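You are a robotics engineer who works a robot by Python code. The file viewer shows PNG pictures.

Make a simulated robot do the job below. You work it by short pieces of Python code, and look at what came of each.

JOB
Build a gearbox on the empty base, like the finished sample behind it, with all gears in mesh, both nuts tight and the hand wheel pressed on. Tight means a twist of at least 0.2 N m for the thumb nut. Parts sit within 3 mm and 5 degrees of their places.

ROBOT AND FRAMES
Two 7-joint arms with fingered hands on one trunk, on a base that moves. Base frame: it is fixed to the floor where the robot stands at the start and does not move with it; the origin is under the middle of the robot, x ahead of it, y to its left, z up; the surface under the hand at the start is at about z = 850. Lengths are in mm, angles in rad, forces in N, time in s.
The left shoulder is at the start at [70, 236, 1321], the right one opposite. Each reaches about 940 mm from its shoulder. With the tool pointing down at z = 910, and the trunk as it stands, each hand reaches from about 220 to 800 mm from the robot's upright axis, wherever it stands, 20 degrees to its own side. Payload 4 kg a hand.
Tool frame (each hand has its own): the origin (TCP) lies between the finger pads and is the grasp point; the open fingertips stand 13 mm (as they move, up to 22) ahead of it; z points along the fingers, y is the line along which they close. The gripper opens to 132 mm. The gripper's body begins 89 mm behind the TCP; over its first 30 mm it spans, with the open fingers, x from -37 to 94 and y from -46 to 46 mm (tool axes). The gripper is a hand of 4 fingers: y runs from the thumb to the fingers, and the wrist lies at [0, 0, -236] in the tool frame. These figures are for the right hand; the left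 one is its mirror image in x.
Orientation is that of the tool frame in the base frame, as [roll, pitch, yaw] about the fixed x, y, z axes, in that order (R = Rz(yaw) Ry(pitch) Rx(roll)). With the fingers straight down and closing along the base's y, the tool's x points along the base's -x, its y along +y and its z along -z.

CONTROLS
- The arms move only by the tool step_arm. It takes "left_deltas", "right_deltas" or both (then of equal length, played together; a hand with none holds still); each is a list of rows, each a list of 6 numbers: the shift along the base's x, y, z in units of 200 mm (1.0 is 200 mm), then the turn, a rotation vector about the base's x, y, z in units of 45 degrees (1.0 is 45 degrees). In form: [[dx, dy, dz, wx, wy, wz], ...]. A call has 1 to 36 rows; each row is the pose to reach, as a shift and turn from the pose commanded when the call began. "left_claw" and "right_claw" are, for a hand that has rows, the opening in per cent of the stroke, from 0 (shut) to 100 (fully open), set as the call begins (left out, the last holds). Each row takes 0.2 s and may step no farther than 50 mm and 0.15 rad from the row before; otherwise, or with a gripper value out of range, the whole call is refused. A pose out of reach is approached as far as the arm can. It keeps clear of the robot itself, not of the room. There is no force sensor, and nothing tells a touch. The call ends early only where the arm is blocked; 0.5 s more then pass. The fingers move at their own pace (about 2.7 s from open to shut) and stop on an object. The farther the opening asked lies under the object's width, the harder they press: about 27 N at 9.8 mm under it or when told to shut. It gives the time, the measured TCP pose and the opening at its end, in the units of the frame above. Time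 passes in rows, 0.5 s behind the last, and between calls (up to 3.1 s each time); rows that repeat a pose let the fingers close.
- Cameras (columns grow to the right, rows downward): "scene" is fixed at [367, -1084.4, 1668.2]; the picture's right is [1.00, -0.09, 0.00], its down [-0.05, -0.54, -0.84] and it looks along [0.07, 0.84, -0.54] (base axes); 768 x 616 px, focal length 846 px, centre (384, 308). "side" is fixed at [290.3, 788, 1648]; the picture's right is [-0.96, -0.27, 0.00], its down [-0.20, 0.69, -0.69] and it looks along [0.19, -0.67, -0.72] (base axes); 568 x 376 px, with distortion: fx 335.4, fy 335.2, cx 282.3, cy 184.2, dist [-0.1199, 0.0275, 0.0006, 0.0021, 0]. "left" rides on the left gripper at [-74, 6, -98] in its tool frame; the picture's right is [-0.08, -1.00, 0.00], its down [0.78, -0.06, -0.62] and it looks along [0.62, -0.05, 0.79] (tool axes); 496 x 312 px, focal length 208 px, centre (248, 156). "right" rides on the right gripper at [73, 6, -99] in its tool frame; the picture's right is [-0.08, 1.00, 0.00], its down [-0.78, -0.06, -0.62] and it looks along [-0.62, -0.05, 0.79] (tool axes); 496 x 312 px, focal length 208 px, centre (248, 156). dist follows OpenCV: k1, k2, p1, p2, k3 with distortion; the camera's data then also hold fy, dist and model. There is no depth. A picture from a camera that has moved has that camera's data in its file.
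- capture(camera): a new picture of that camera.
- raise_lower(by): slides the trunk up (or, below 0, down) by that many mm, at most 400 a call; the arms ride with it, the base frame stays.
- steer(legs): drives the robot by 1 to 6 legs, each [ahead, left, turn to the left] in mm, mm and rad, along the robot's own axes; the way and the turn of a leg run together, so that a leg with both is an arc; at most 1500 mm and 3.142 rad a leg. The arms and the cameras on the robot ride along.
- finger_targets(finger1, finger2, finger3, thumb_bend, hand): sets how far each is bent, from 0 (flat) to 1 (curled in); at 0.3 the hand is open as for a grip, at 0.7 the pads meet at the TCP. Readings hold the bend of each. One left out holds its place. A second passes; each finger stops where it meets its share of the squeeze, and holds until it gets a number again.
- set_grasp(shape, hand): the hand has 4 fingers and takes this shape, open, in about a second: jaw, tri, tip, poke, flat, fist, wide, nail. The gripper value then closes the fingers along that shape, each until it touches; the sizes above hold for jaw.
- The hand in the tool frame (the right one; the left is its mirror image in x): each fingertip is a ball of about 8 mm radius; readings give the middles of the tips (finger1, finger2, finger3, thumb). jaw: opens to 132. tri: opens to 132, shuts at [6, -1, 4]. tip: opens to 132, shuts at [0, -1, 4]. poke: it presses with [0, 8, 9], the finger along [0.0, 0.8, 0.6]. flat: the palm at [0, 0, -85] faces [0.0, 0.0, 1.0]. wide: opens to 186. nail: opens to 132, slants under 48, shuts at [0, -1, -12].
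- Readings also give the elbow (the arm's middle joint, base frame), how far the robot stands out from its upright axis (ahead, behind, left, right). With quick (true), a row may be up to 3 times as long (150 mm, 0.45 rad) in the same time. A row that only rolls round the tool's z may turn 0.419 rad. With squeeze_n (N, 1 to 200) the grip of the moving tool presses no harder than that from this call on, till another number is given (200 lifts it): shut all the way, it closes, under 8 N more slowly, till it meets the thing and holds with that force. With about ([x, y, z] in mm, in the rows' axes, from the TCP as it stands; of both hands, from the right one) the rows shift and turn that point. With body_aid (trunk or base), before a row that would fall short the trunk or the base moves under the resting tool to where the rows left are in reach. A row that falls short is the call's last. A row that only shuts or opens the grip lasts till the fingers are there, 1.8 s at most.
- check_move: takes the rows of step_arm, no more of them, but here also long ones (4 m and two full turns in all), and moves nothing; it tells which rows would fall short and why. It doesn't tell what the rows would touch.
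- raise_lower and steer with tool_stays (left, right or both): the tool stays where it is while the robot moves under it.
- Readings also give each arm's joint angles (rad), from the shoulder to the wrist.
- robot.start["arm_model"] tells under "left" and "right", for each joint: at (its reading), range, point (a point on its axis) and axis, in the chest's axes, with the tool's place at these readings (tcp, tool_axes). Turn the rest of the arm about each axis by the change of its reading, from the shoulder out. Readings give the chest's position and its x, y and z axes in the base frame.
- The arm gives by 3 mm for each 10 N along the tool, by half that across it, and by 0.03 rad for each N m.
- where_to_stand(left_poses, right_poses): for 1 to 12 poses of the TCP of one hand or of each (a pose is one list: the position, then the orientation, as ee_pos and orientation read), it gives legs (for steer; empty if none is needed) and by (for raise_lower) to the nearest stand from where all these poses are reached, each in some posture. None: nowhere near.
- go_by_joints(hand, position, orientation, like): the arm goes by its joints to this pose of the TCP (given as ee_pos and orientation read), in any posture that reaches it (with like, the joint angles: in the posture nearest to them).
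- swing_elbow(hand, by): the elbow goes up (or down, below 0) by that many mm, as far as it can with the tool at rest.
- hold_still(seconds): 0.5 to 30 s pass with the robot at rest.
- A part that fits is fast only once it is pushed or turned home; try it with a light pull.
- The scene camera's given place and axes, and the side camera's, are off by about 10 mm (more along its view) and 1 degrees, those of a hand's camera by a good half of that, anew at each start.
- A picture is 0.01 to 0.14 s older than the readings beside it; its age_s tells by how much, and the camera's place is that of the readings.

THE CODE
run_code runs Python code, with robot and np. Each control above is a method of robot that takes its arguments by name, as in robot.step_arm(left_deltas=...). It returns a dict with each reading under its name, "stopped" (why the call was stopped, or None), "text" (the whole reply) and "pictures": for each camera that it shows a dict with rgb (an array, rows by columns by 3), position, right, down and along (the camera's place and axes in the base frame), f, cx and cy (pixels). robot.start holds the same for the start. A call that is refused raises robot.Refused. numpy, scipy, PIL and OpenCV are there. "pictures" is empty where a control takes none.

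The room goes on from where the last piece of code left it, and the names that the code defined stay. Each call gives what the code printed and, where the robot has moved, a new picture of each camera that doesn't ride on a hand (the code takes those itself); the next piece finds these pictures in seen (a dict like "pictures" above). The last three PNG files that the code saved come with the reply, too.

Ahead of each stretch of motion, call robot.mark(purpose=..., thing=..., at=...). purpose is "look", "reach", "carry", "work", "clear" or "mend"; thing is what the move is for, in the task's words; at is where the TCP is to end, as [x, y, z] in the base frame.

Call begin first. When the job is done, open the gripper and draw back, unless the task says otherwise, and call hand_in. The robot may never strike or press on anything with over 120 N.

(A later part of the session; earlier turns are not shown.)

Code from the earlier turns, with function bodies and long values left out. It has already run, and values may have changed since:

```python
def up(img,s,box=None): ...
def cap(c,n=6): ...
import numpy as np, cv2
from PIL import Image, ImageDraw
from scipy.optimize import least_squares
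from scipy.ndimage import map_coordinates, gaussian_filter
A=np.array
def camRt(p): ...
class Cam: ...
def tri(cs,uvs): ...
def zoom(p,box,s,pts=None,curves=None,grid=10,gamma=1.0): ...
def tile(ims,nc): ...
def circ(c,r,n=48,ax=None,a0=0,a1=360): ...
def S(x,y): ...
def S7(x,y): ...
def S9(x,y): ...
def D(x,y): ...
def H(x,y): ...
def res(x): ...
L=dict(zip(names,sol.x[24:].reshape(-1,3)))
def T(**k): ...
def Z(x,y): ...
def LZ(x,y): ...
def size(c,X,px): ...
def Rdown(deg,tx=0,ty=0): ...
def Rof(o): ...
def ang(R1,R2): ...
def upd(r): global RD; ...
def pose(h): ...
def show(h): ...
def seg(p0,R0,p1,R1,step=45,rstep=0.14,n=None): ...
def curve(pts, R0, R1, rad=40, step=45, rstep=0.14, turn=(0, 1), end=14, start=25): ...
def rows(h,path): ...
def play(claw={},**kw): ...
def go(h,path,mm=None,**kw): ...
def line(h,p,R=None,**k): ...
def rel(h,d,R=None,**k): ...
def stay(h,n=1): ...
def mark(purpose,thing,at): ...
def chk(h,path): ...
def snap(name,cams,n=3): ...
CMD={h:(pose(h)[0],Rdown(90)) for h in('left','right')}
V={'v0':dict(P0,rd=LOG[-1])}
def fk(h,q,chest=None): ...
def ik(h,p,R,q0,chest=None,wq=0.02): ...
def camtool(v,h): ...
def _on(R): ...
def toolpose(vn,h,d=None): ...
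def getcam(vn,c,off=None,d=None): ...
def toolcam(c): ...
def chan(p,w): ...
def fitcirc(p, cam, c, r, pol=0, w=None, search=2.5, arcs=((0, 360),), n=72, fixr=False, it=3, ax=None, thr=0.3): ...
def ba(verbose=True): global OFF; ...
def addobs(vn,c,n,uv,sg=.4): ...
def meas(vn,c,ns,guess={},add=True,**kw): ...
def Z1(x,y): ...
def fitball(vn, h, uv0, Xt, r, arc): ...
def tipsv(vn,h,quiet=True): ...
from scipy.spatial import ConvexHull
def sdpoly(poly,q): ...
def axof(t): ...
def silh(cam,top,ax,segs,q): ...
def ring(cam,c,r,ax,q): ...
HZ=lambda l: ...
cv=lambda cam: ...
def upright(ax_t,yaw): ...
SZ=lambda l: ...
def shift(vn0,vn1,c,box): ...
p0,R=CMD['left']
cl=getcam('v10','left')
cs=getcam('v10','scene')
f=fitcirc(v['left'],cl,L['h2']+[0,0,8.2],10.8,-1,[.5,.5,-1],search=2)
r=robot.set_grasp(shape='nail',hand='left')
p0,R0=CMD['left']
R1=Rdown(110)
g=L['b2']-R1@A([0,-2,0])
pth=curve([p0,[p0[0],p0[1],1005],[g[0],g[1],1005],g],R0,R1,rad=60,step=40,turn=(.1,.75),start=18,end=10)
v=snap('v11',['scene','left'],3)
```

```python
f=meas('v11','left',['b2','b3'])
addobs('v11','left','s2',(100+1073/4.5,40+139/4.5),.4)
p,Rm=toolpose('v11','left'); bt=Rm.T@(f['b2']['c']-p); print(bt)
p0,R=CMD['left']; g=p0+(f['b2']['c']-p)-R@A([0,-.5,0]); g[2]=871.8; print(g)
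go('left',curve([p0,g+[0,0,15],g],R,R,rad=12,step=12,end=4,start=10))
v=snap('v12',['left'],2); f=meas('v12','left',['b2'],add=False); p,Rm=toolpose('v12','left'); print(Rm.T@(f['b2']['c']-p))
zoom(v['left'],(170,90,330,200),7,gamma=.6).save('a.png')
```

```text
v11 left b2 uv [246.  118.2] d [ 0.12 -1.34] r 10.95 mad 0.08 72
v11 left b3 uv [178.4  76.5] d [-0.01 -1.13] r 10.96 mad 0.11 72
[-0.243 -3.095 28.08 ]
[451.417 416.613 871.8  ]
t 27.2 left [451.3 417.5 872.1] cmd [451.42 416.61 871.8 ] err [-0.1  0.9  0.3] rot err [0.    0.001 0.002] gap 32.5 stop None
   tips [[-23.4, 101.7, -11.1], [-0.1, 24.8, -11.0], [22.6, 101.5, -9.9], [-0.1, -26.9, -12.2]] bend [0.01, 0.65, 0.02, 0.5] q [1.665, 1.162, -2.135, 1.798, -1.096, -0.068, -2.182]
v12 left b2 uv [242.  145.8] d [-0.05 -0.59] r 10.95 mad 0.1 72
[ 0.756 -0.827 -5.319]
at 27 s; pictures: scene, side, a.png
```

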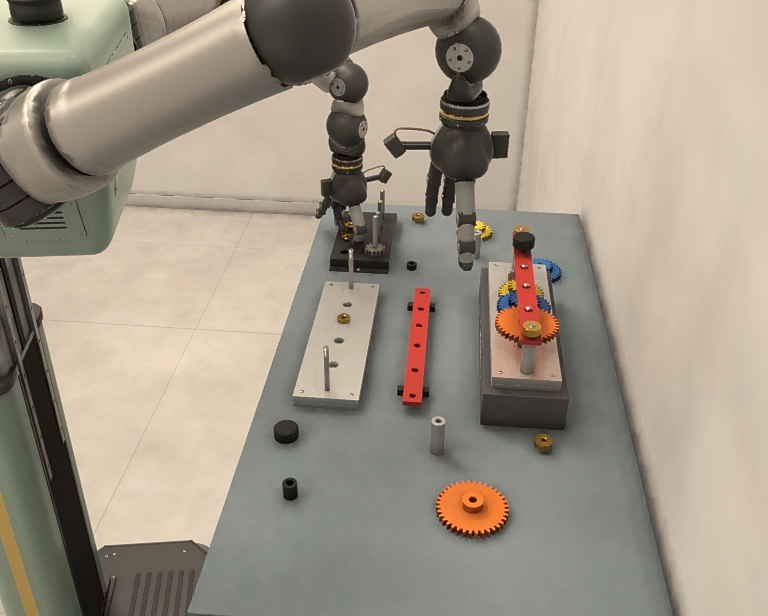

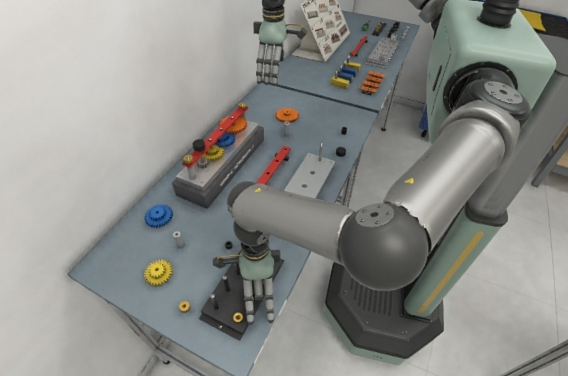

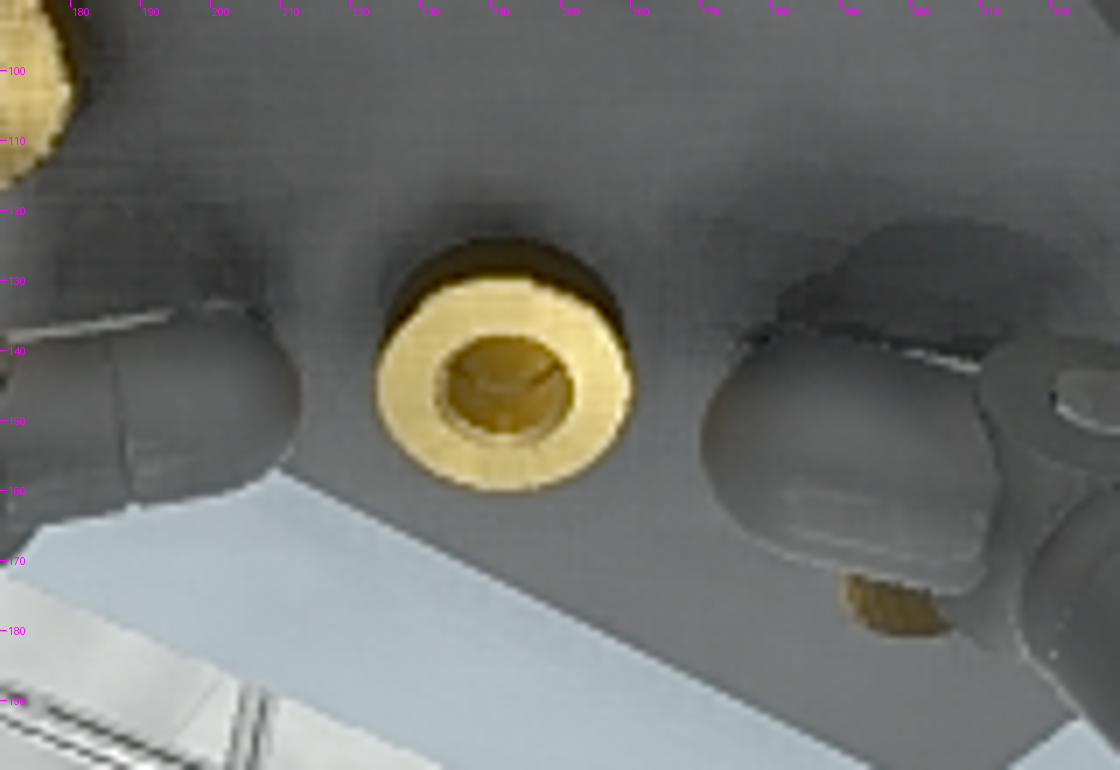

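```python
go('left',stay('left',3),mm=0,squeeze_n=8)
v=snap('v13',['left'],2)
zoom(v['left'],(170,90,330,200),7,gamma=.6).save('a.png')
```

```text
t 29.3 left [450.9 418.3 871.8] cmd [451.42 416.61 871.8 ] err [-0.5  1.7  0. ] rot err [ 0.002 -0.     0.004] gap 14.1 stop None
   tips [[-22.4, 92.0, -2.9], [0.0, 14.0, -11.4], [23.6, 89.8, -3.5], [0.0, -19.3, -11.9]] bend [0.12, 0.72, 0.14, 0.54] q [1.667, 1.162, -2.135, 1.799, -1.098, -0.07, -2.18]
at 29 s; pictures: scene, side, a.png
```

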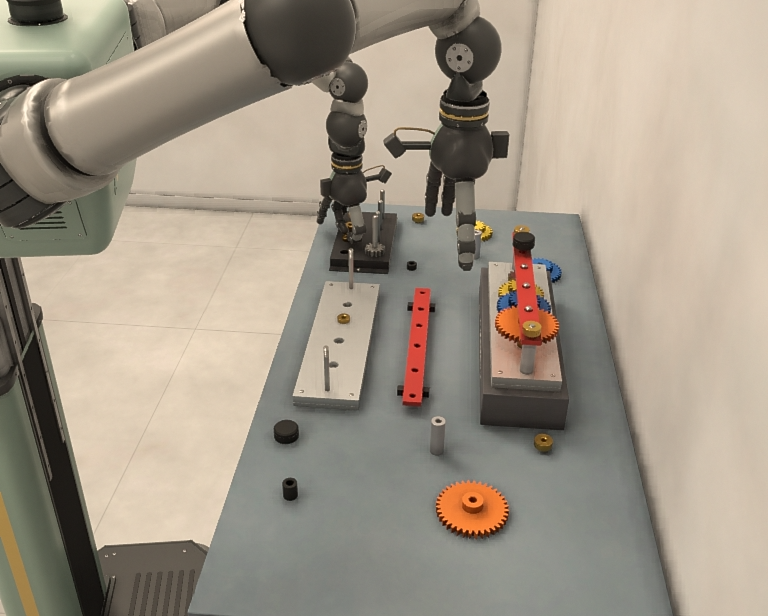

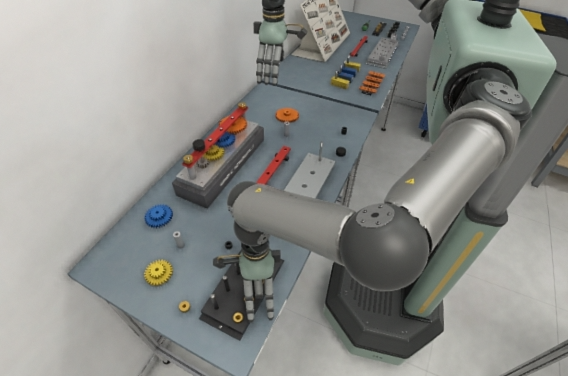

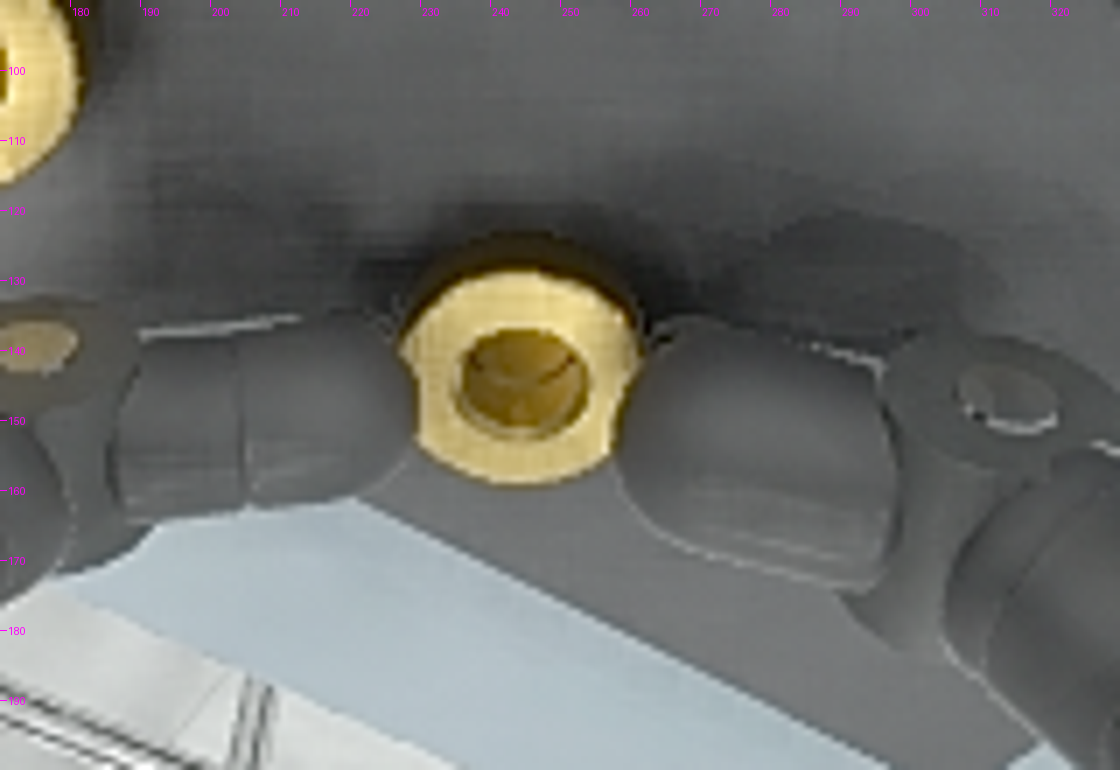

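```python
R1=Rdown(150); tgt=L['h4']+[0,0,9]-R1@A([0.5,-2,16]); mark('carry','second bushing',tgt-[0,0,22])
p0,R0=CMD['left']; p1=p0+[0,0,22]
pth=[(p0+[0,0,z],R0) for z in (5,13,22)]+curve([p1,[p0[0],p0[1],1010],[tgt[0]+8,tgt[1]+40,1010],tgt+[0,0,40],tgt],R0,R1,rad=[60,60,20],step=36,turn=(.15,.75),start=14,end=8)
print(len(pth)); go('left',pth)
v=snap('v14',['scene','left'],4)
zoom(v['left'],(0,0,496,312),3,grid=20).save('a.png')
tile([zoom(v['left'],(215,105,275,170),11,grid=5),zoom(v['scene'],(320,340,346,372),22,grid=5)],2).save('b.png')
```

```text
21
t 34.7 left [401.9  -0.9 894. ] cmd [402.23  -0.94 894.23] err [-0.3  0.  -0.2] rot err [-0.003  0.005 -0.002] gap 12.0 stop None
   tips [[-23.1, 85.3, 1.2], [0.4, 13.0, -10.2], [22.5, 86.1, 0.3], [0.0, -19.3, -11.9]] bend [0.19, 0.72, 0.18, 0.54] q [1.635, 0.131, -2.021, 1.88, -1.127, -0.068, -0.379]
at 35 s; pictures: scene, side, a.png, b.png
```

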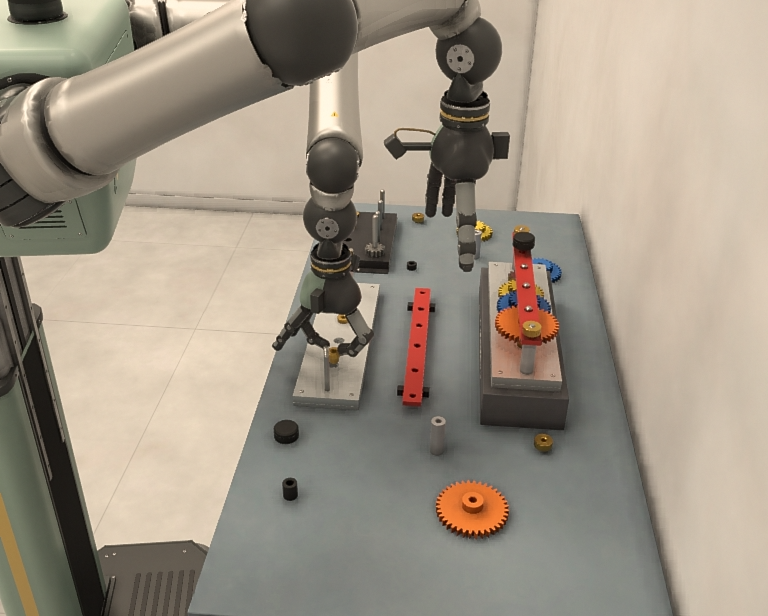

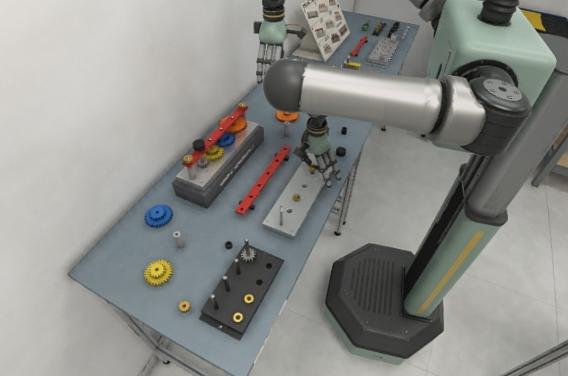

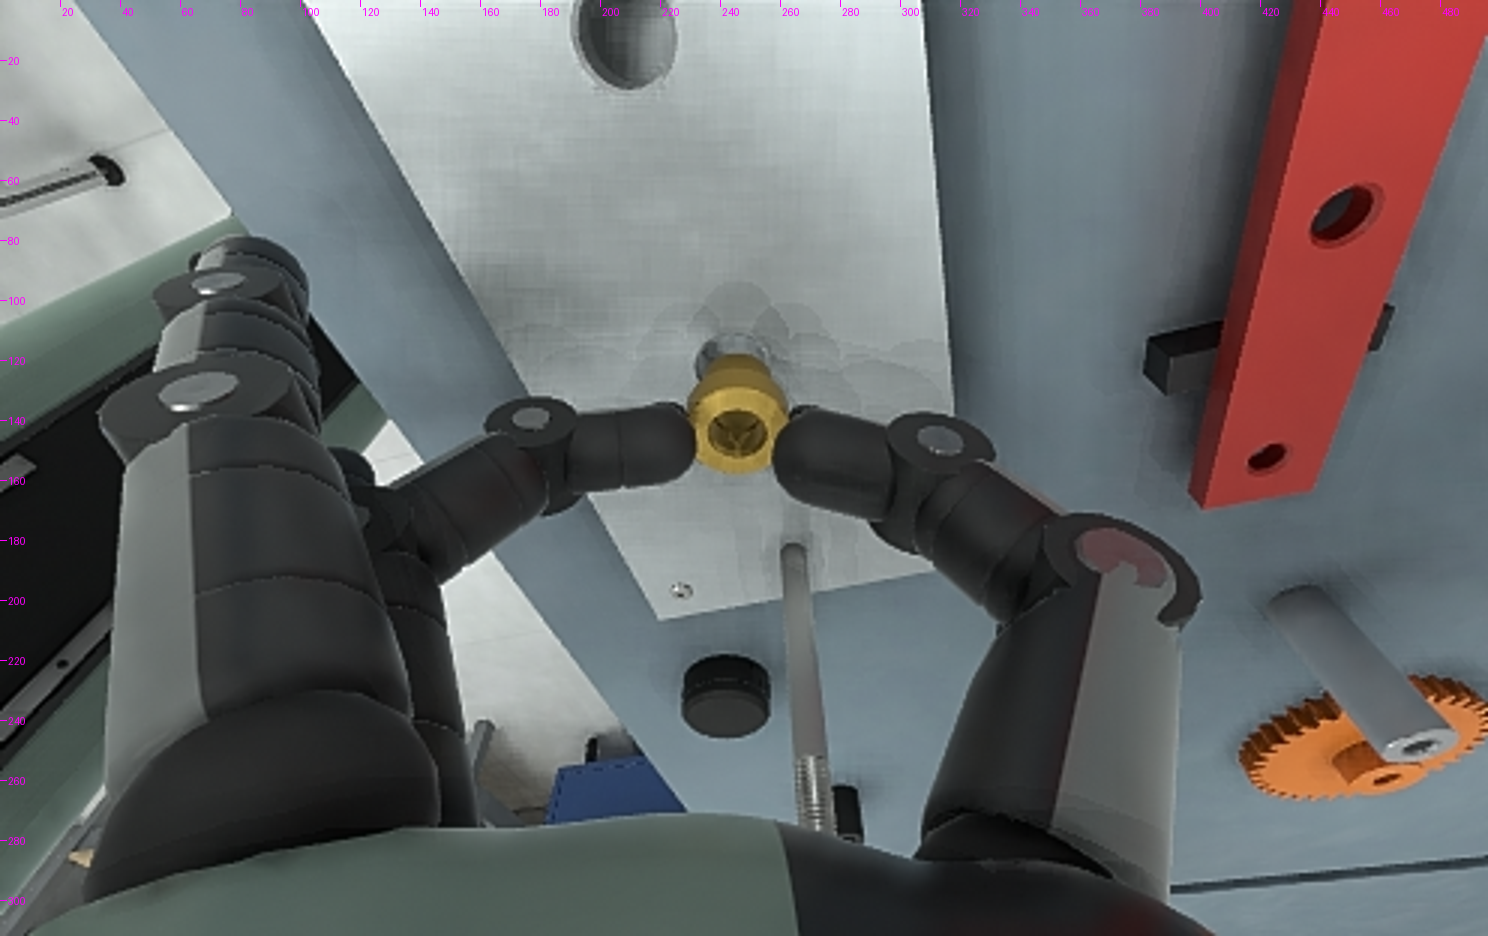

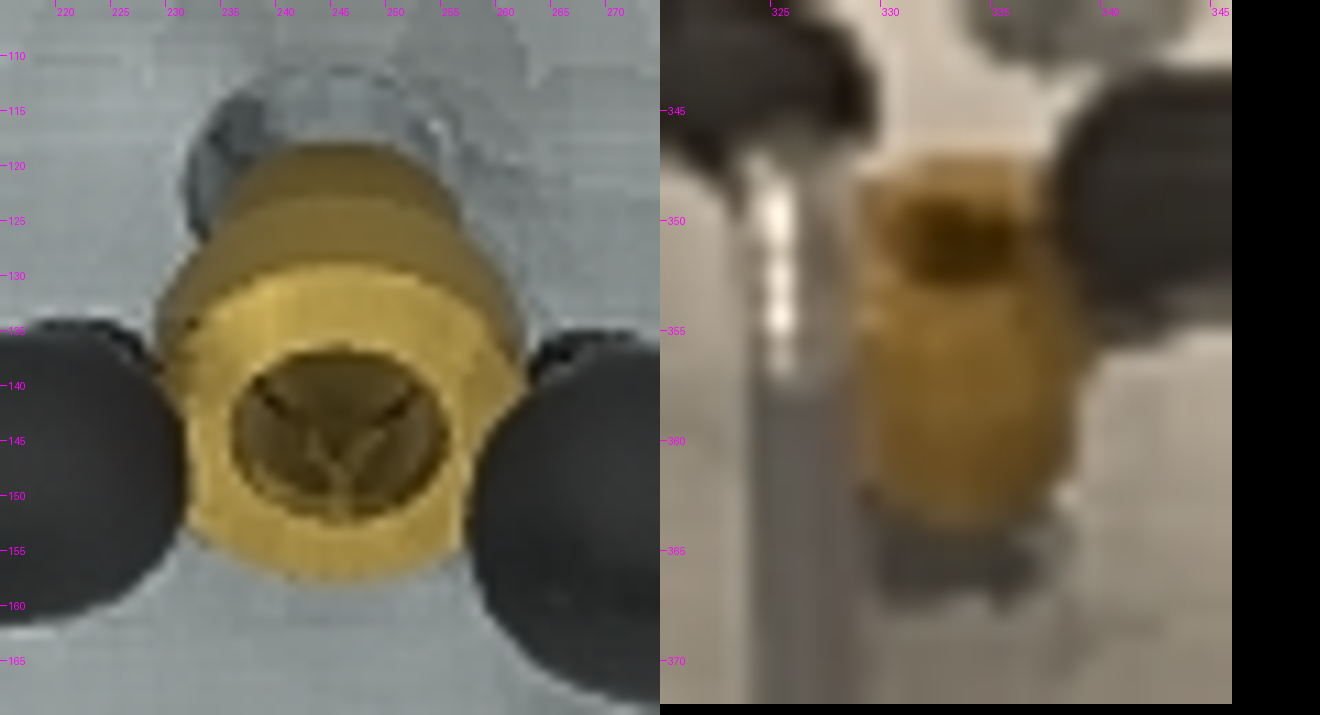

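```python
lib5=r'''
def edge_search(im,uv,nrm,sr,w=None):
    s=np.linspace(-sr,sr,int(sr*10)*2+1); Q=uv[:,None]+nrm[:,None]*s[None,:,None]-.5
    if w is None: I=np.stack([map_coordinates(im[...,k],[Q[...,1],Q[...,0]],order=1,mode='nearest') for k in range(3)],-1)
    else: I=map_coordinates(im@A(w,float),[Q[...,1],Q[...,0]],order=1,mode='nearest')[...,None]
    I=gaussian_filter(I,(0,4,0),mode='nearest'); g=np.linalg.norm(np.gradient(I,s,axis=1),axis=2)
    j=(g*np.exp(-.5*(s/(sr*.9))**2)).argmax(1); k=np.arange(len(j)); gm=g[k,j]
    gg=np.clip(g-.7*gm[:,None],0,None)*(np.abs(s[None]-s[j][:,None])<1.0); e=(gg*s).sum(1)/np.maximum(gg.sum(1),1e-9)
    ok=(j>1)&(j<len(s)-2)&(gm>4)
    return uv+nrm*e[:,None],ok,gm
def revsamples(cam,top,ax,segs,rings,dens=1.2):
    out=[]
    if segs:
        polys=[cam.proj(np.r_[circ(top-ax*s0,r0,64,ax),circ(top-ax*s1,r1,64,ax)]) for s0,r0,s1,r1 in segs]; P_=[];N_=[]
        for pl in polys:
            v=pl[ConvexHull(pl).vertices]; v=np.r_[v,v[:1]]; dl=np.linalg.norm(np.diff(v,axis=0),axis=1); cs_=np.r_[0,np.cumsum(dl)]
            t=np.arange(0,cs_[-1],max(dens,cs_[-1]/120)); i=np.searchsorted(cs_,t,side='right')-1; tg=(v[i+1]-v[i])/dl[i][:,None]
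            P_.append(v[i]+tg*(t-cs_[i])[:,None]); N_.append(np.stack([tg[:,1],-tg[:,0]],1))
        P_=np.concatenate(P_);N_=np.concatenate(N_); k=np.min([sdpoly(pl,P_) for pl in polys],0)>-.05
        out.append((None,P_[k],N_[k]))
    for rg in rings:
        s,r=rg[:2]; c=cam.proj(top-ax*s); n=int(np.clip(2*np.pi*r*cam.fx/np.linalg.norm(top-cam.t)/dens,12,90)); q=cam.proj(circ(top-ax*s,r,n,ax))
        tg=np.roll(q,-1,0)-np.roll(q,1,0); nr=np.stack([tg[:,1],-tg[:,0]],1); nr/=np.linalg.norm(nr,axis=1,keepdims=True)
        if len(rg)>2:
            a=np.degrees(np.arctan2(*(q-c).T[::-1])); k=np.zeros(n,bool)
            for a0,a1 in rg[2]: k|=((a-a0)%360)<=(a1-a0)
            q,nr=q[k],nr[k]
        out.append(((s,r),q,nr))
    return out
def fitrev(views,top,ax=(0,0,1),segs=[],ptop=(5,5,5),ptilt=.2,srs=(3,2,1.5),draw='fit.png',pad=10):
    # views: dicts with p, cam, rings, and optional segs, dark (skip points next to dark pixels), boxes (keep), skip (boxes), w
    x0=np.r_[top,ax[0]/ax[2],ax[1]/ax[2]]; x=x0.copy()
    for sr in srs:
        M=[]
        for v in views:
            im=v['p']['f32']; lum=im.max(2); sg=v.get('segs',segs)
            for key,q,nr in revsamples(v['cam'],x[:3],axof(x[3:]),sg,v.get('rings',[])):
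                if len(q)==0: continue
                e,ok,gm=edge_search(im,q,nr,sr*v.get('k',1),v.get('w'))
                ok&=(q[:,0]>2)&(q[:,1]>2)&(q[:,0]<im.shape[1]-2)&(q[:,1]<im.shape[0]-2)
                if v.get('dark') and (key is None or key[1]>v.get('rmin',7)):
                    for dd in(-2,2):
                        o=e+nr*dd-.5; ok&=map_coordinates(lum,[o[:,1],o[:,0]],order=1,mode='nearest')>v['dark']
                inb=lambda b:(q[:,0]>b[0])&(q[:,1]>b[1])&(q[:,0]<b[2])&(q[:,1]<b[3])
                if 'boxes' in v: ok&=np.any([inb(b) for b in v['boxes']],0)
                for b in v.get('skip',[]): ok&=~inb(b)
                if ok.any(): M.append((v,key,e[ok],sg))
        def f(x):
            a=axof(x[3:]); return np.concatenate([(silh(v['cam'],x[:3],a,sg,e) if key is None else ring(v['cam'],x[:3]-a*key[0],key[1],a,e))/.4 for v,key,e,sg in M])
        def g(x):
            r=f(x); return np.r_[np.sign(r)*np.sqrt(np.log1p(r*r))*.7,(x-x0)/np.r_[ptop,ptilt,ptilt]]
        so=least_squares(g,x,x_scale=[1,1,1,.03,.03]); x=so.x
    sd=np.sqrt(np.diag(np.linalg.inv(so.jac.T@so.jac))); a=axof(x[3:]); ims=[]
    if draw:
        for v in views:
            pts=np.concatenate([q for _,q,_ in revsamples(v['cam'],x[:3],a,v.get('segs',segs),v.get('rings',[]),2.)]); lo=pts.min(0)-pad; hi=pts.max(0)+pad
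            s=min(700/(hi[0]-lo[0]),760/(hi[1]-lo[1])); box=[int(round(t)) for t in (*lo,*hi)]; im=zoom(v['p'],box,s,curves=[pts],gamma=v.get('gamma',.8)); d=ImageDraw.Draw(im)
            for vv,key,e,sg in M:
                if vv is v:
                    for X,Y in (e-box[:2])*s: d.ellipse([X-1.5,Y-1.5,X+1.5,Y+1.5],fill=(255,0,0))
            ims.append(im)
        tile(ims,len(ims)).save(draw)
    print('fit top',x[:3].round(2),'tilt',x[3:].round(3),'sd',sd.round(3),'mad',(np.median(np.abs(f(x)))*.4).round(2))
    return x[:3],a
'''
open('lib5.py','w').write(lib5); exec(lib5)
cl=getcam('v14','left'); cs=getcam('v14','scene'); v=V['v14']
g,_=fitrev([dict(p=v['left'],cam=cl,rings=[(0,9.1)])],L['h3'],ptop=(3,3,.01),ptilt=1e-4,draw='a.png'); addobs('v14','left','h3',cl.proj(g),.3)
for n,uv,r_ in [('r4',H(1347,214),6.4),('r5',H(1268,457),5.2)]:
    g=fitcirc(v['left'],cl,cl.onz(uv,L[n][2]),r_,1,[1,0,0],search=.9); print(n,g['uv'],g['r'],g['mad'],g['c']-L[n])
    if n=='r4': addobs('v14','left',n,g['uv'],.25)
addobs('v14','left','cNR',H(659,620),.4); addobs('v14','left','postR',H(1420,745),.5); addobs('v14','left','orange',H(1386,778),.5)
sd=ba(); cl=getcam('v14','left'); cs=getcam('v14','scene')
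BUSH=[(0,10.95,8,10.95),(8,8,20.3,8),(20.3,8,21.3,7)]
p,Rm=toolpose('v14','left')
top,ax=fitrev([dict(p=v['left'],cam=cl,rings=[(0,10.95,[(-140,-40)]),(0,6.1)],dark=70),dict(p=v['scene'],cam=cs,rings=[(0,5.8)],dark=70,skip=[(300,300,330,400)],k=.6)],p+Rm@A([.7,-2.3,-4.5]),segs=BUSH)
print('bottom-hole',top-ax*21.3-L['h4'],'in tool',Rm.T@(top-p),Rm.T@ax)
```

```text
fit top [415.9   64.66 869.22] tilt [-0. -0.] sd [0.1  0.09 0.01 0.   0.  ] mad 0.42
r4 [448.896  72.3  ] 6.56120177911565 0.11009412798226936 [ 0.565 -0.737  0.   ]
r5 [422.318 152.338] 4.367261906017221 0.10549409566659218 [-0.097  0.062  0.   ]
scene [ 7.14 -0.9  -4.94] [ 0.     0.011 -0.003] sd [2.9 1.8 2.7]
side [-1.71 -2.56 10.29] [-0.007  0.009  0.006] sd [2.7 2.9 1.9]
left [ 4.51  7.13 -6.75] [-0.005 -0.     0.008] sd [0.5 0.4 0.6]
right [2.77 5.84 7.67] [-0.003  0.007  0.001] sd [0.6 0.6 0.6]
('v14', 'left') rms 0.4 bad [] d [ 0.03 -0.05 -0.4 ] [0.5 0.1 0.2]
fit top [404.04  -3.4  897.22] tilt [0.009 0.011] sd [0.082 0.115 0.187 0.006 0.006] mad 0.18
bottom-hole [ 0.288 -1.684  5.803] in tool [ 1.086 -3.042 -3.623] [-0.009  0.    -1.   ]
at 35 s; pictures: a.png, fit.png
```

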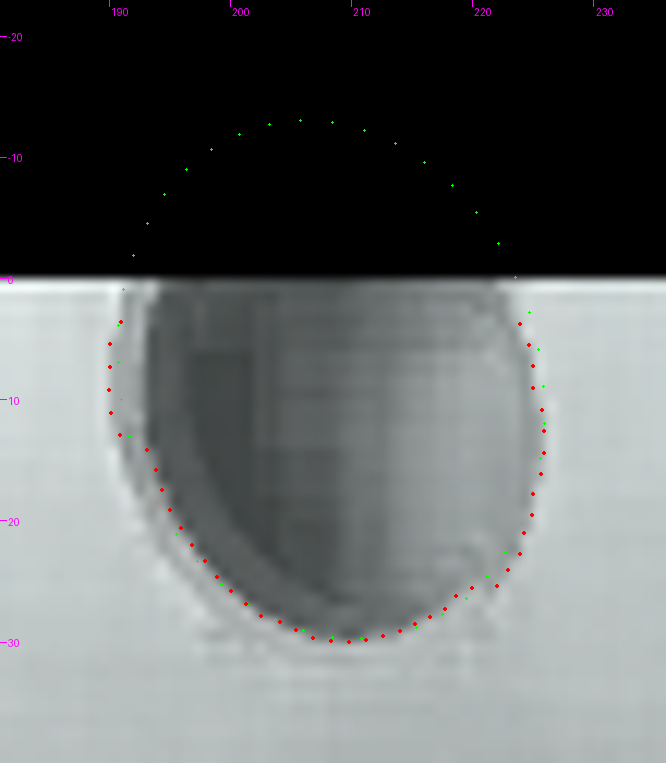

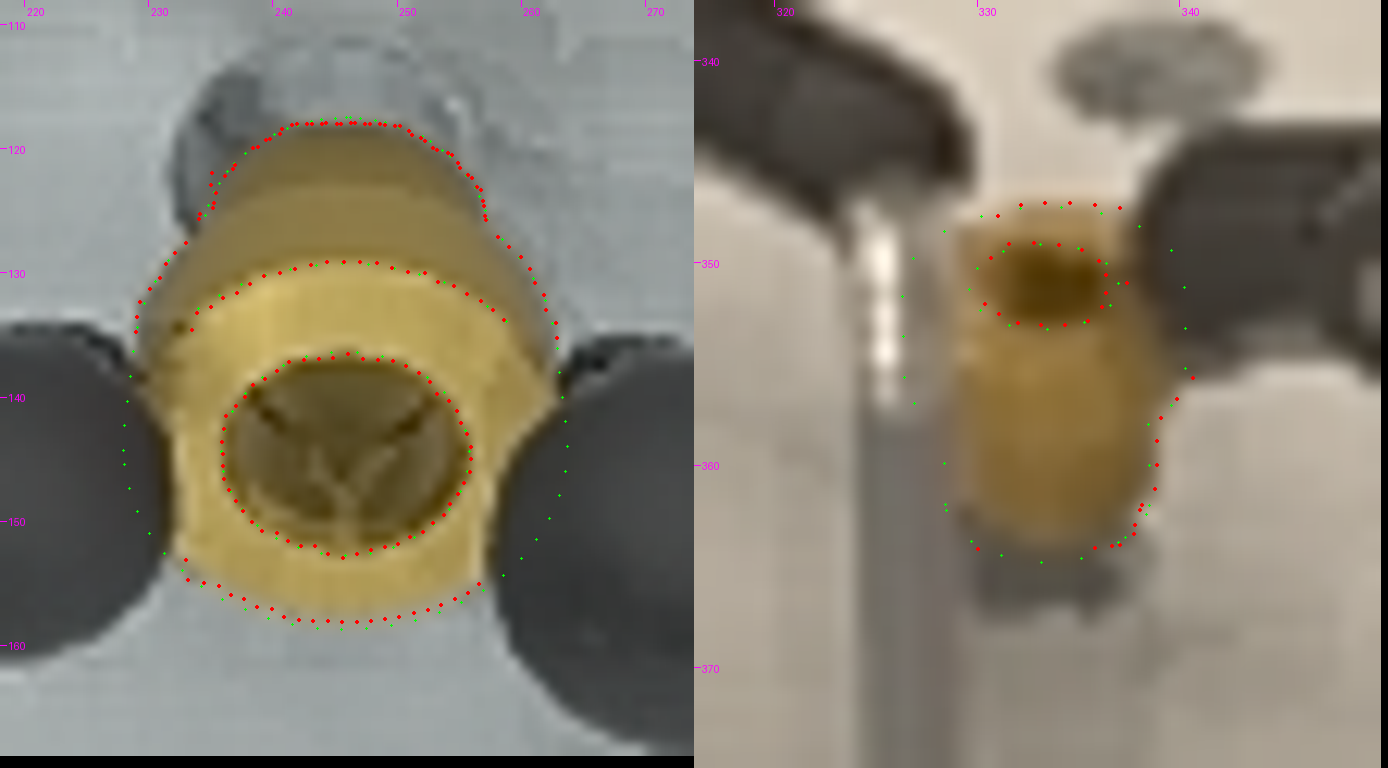

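```python
def ptsfit(cam,q,c,r,freer=False):
    so=least_squares(lambda x:ring(cam,[x[0],x[1],c[2]],x[2] if freer else r,None,A(q,float)),[c[0],c[1],r]); c=A([*so.x[:2],c[2]]); print('ptsfit',c.round(2),so.x[2].round(2),so.fun.round(1)); return c
q=(A([(108,370),(118,440),(150,520),(225,612),(330,655),(545,430),(540,370),(520,552)])-[110,278])/12.1+[190,0]
g=ptsfit(cl,q,L['h3'],9.1,True); addobs('v14','left','h3',cl.proj(g),.3)
sd=ba(); cl=getcam('v14','left'); cs=getcam('v14','scene')
for n in ['h1','h2','h3','h4']: print(n,L[n])
p,Rm=toolpose('v14','left')
top,ax=fitrev([dict(p=v['left'],cam=cl,rings=[(0,10.95,[(-140,-40)]),(0,6.1)],dark=70),dict(p=v['scene'],cam=cs,rings=[(0,5.8)],dark=70,skip=[(300,300,330,400)],k=.6)],top,segs=BUSH,draw=None)
print('bottom-hole',top-ax*21.3-L['h4'],'in tool',Rm.T@(top-p),Rm.T@ax)
tile([zoom(v['left'],(222,102,270,140),15,grid=5,curves=[cl.proj(circ(L['h4'],9.1,30))]),zoom(V['v0']['scene'],(322,355,346,374),30,grid=5,curves=[cs.proj(circ(L['h4'],8.5,30))])],2).save('a.png')
```

```text
ptsfit [415.55  64.07 870.11] 9.26 [ 0.1  0.  -0.1  0.1 -0.1 -0.1 -0.1  0.2]
scene [ 6.31 -1.13 -5.37] [-0.     0.012 -0.004] sd [2.9 1.8 2.7]
side [-1.73 -2.84 10.05] [-0.007  0.009  0.006] sd [2.7 2.9 1.9]
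left [ 4.55  7.12 -6.77] [-0.005 -0.001  0.009] sd [0.5 0.4 0.6]
right [2.78 5.87 7.65] [-0.003  0.007  0.001] sd [0.6 0.6 0.6]
('v14', 'left') rms 0.36 bad [] d [ 0.08 -0.02 -0.47] [ 0.5  0.1 -0.1]
h1 [436.41  174.243 870.107]
h2 [426.478 122.631 870.106]
h3 [415.66   64.066 870.11 ]
h4 [403.451  -2.021 870.119]
fit top [404.12  -3.33 897.25] tilt [0.01  0.012] sd [0.081 0.112 0.18  0.006 0.006] mad 0.18
bottom-hole [ 0.467 -1.557  5.829] in tool [ 1.028 -3.051 -3.722] [-0.01   0.001 -1.   ]
at 35 s; pictures: a.png
```

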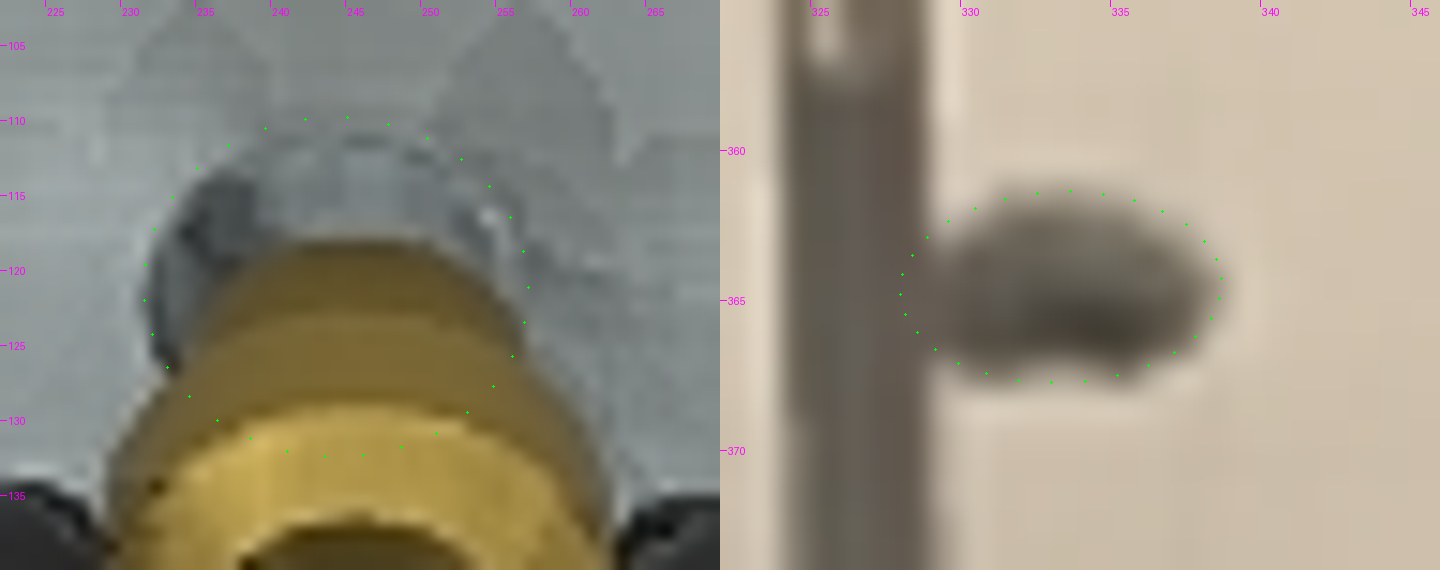

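```python
p0,R=CMD['left']; d=A([-.45,1.2,0])
go('left',[(p0+d+[0,0,-z],R) for z in (2,5,8,12,16,19.5,22,23.5)])
v=snap('v15',['scene','left'],2); cs=getcam('v15','scene')
tile([zoom(v['left'],(205,105,285,175),9,grid=5),zoom(v['scene'],(315,342,352,376),18,grid=5,curves=[cs.proj(circ(L['h4']+[0,0,8],10.9,24))])],2).save('a.png')
```

```text
t 36.5 left [400.8   0.2 873.2] cmd [401.78   0.26 870.73] err [-1.  -0.1  2.5] rot err [-0.004  0.003 -0.002] gap 12.6 stop None
   tips [[-23.1, 85.3, 1.2], [-0.4, 13.4, -11.0], [22.5, 86.1, 0.3], [0.0, -19.3, -11.9]] bend [0.19, 0.72, 0.18, 0.54] q [1.595, 0.124, -2.047, 1.847, -1.103, -0.101, -0.403]
at 37 s; pictures: scene, side, a.png
```

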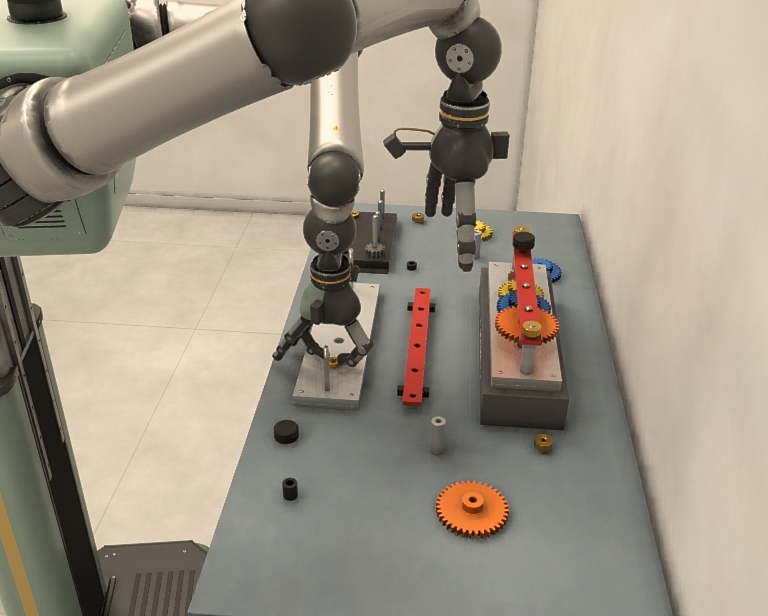

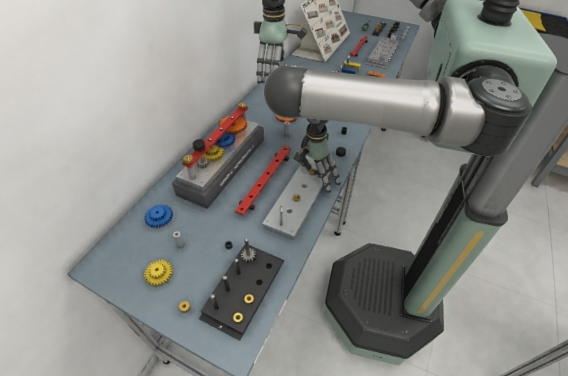

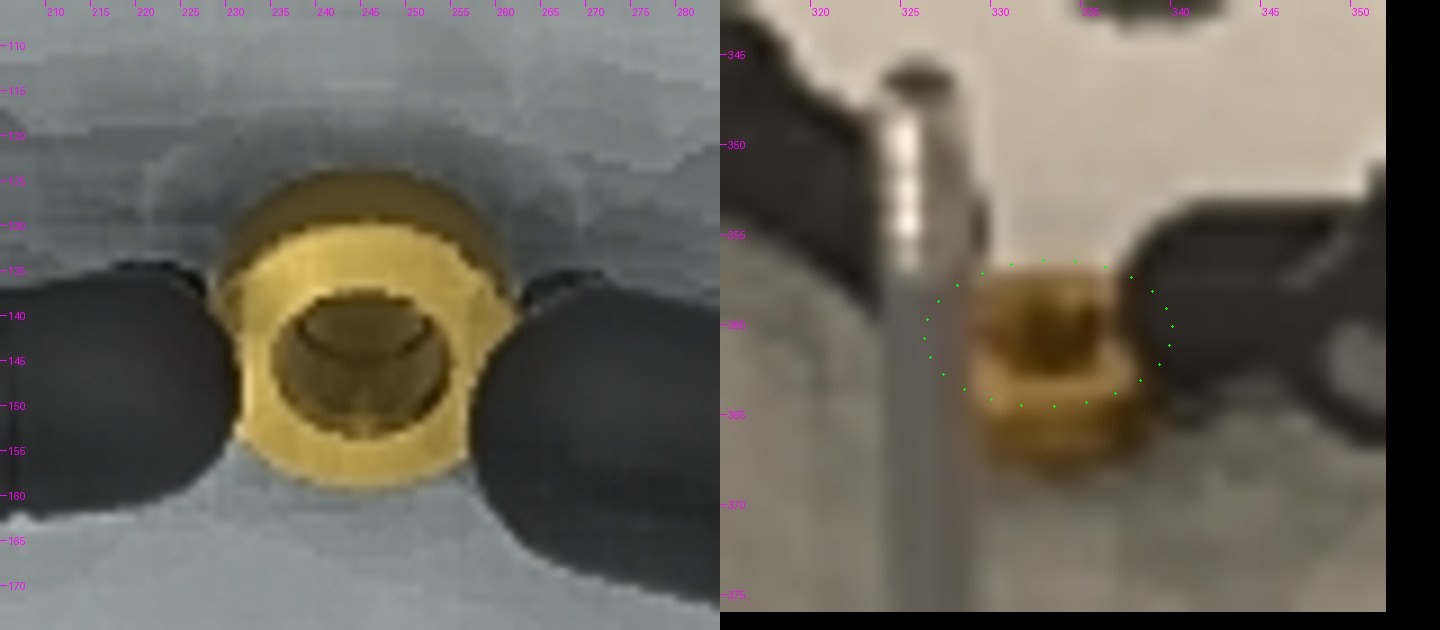

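```python
def bush_reach(n,name,vn):
    p0,R0=CMD['left']; mark('clear','bushing',p0+[0,0,25])
    play(claw={'left':33/1.32},left=[(p0+[0,0,2.5],R0),(p0+[0,0,4],R0),(p0+[0,0,14],R0)][:1])
    p0,R0=CMD['left']; R1=Rdown(110); g=L[n]-R1@A([0,-.5,0]); g[2]=871.8; mark('reach',name,g)
    pth=curve([p0,[p0[0],p0[1],1000],[g[0],g[1],1000],g],R0,R1,rad=60,step=42,turn=(.15,.7),start=8,end=4)
    go('left',pth)
    v=snap(vn,['left'],2); f=meas(vn,'left',[n],add=False); p,Rm=toolpose(vn,'left'); bt=Rm.T@(f[n]['c']-p); print('in tool',bt)
    zoom(v['left'],(170,90,330,200),5,gamma=.6).save('a.png'); return bt
bt=bush_reach('b3','third bushing','v16')
```

```text
t 42.3 left [460.2 469.8 872.2] cmd [460.41 468.32 871.8 ] err [-0.2  1.5  0.4] rot err [-0.003  0.002  0.003] gap 32.6 stop None
   tips [[-22.6, 102.4, -12.2], [-0.1, 24.8, -10.7], [22.9, 103.4, -11.7], [-0.1, -26.0, -13.6]] bend [0.01, 0.64, 0.01, 0.5] q [1.693, 1.203, -2.168, 1.674, -1.084, -0.003, -2.334]
v16 left b3 uv [244.  145.4] d [0.23 0.14] r 10.82 mad 0.11 72
in tool [ 0.075 -1.919 -5.799]
at 42 s; pictures: scene, side, a.png
```

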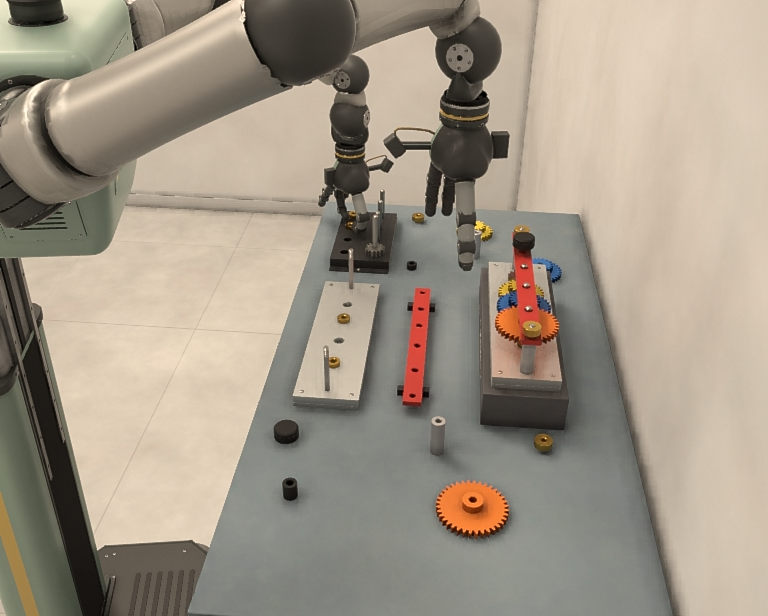

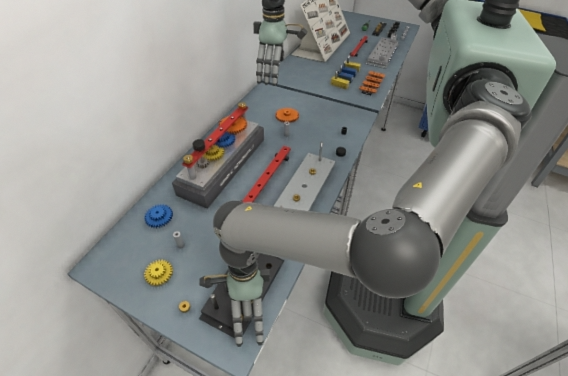

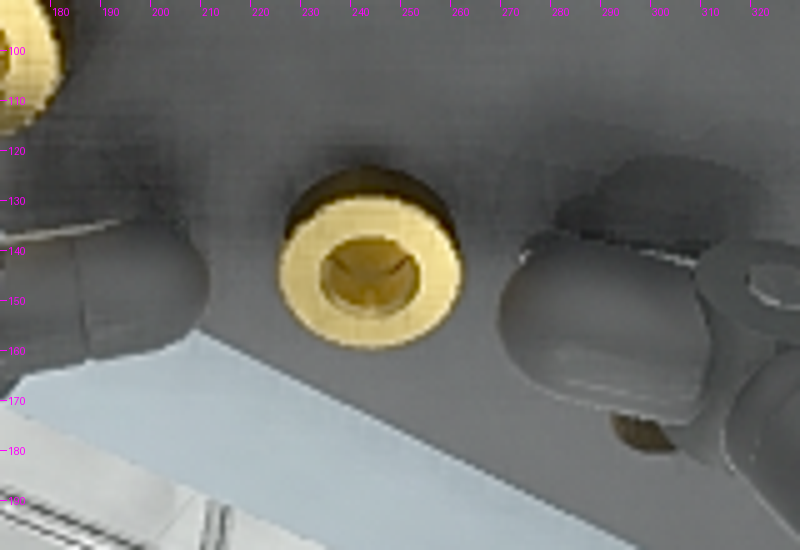

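```python
def bush_carry(hn,name,vn):
    go('left',stay('left',2),mm=0,squeeze_n=8)
    R1=Rdown(152); tgt=L[hn]+[0,0,7]-R1@A([0.5,-3,17.5]); mark('carry',name,tgt-[0,0,20])
    p0,R0=CMD['left']; p1=p0+[0,0,22]
    pth=[(p0+[0,0,z],R0) for z in (5,13,22)]+curve([p1,[p0[0],p0[1],1005],[tgt[0],tgt[1],1005],tgt],R0,R1,rad=[60,45],step=38,turn=(.15,.7),start=14,end=7)
    go('left',pth)
    v=snap(vn,['scene','left'],4)
    zoom(v['left'],(0,0,496,312),3,grid=20).save('a.png')
bush_carry('h3','third bushing','v17')
```

```text
t 44.1 left [460.2 467.5 873. ] cmd [460.41 468.32 871.8 ] err [-0.2 -0.8  1.2] rot err [-0.003  0.002  0.003] gap 13.9 stop None
   tips [[-23.0, 92.4, -3.1], [-0.2, 14.3, -10.4], [23.0, 91.8, -3.6], [-0.9, -19.4, -11.6]] bend [0.12, 0.72, 0.12, 0.54] q [1.693, 1.203, -2.166, 1.676, -1.084, -0.003, -2.332]
t 49.2 left [414.3  65.2 895.9] cmd [413.25  65.92 894.61] err [ 1.1 -0.7  1.3] rot err [ 0.004  0.004 -0.006] gap 12.9 stop None
   tips [[-23.0, 78.8, 2.8], [-0.1, 12.8, -11.1], [22.6, 82.7, 3.2], [-0.9, -19.4, -11.6]] bend [0.26, 0.72, 0.22, 0.54] q [1.663, 0.319, -2.046, 1.979, -1.127, -0.091, -0.447]
at 49 s; pictures: scene, side, a.png
```

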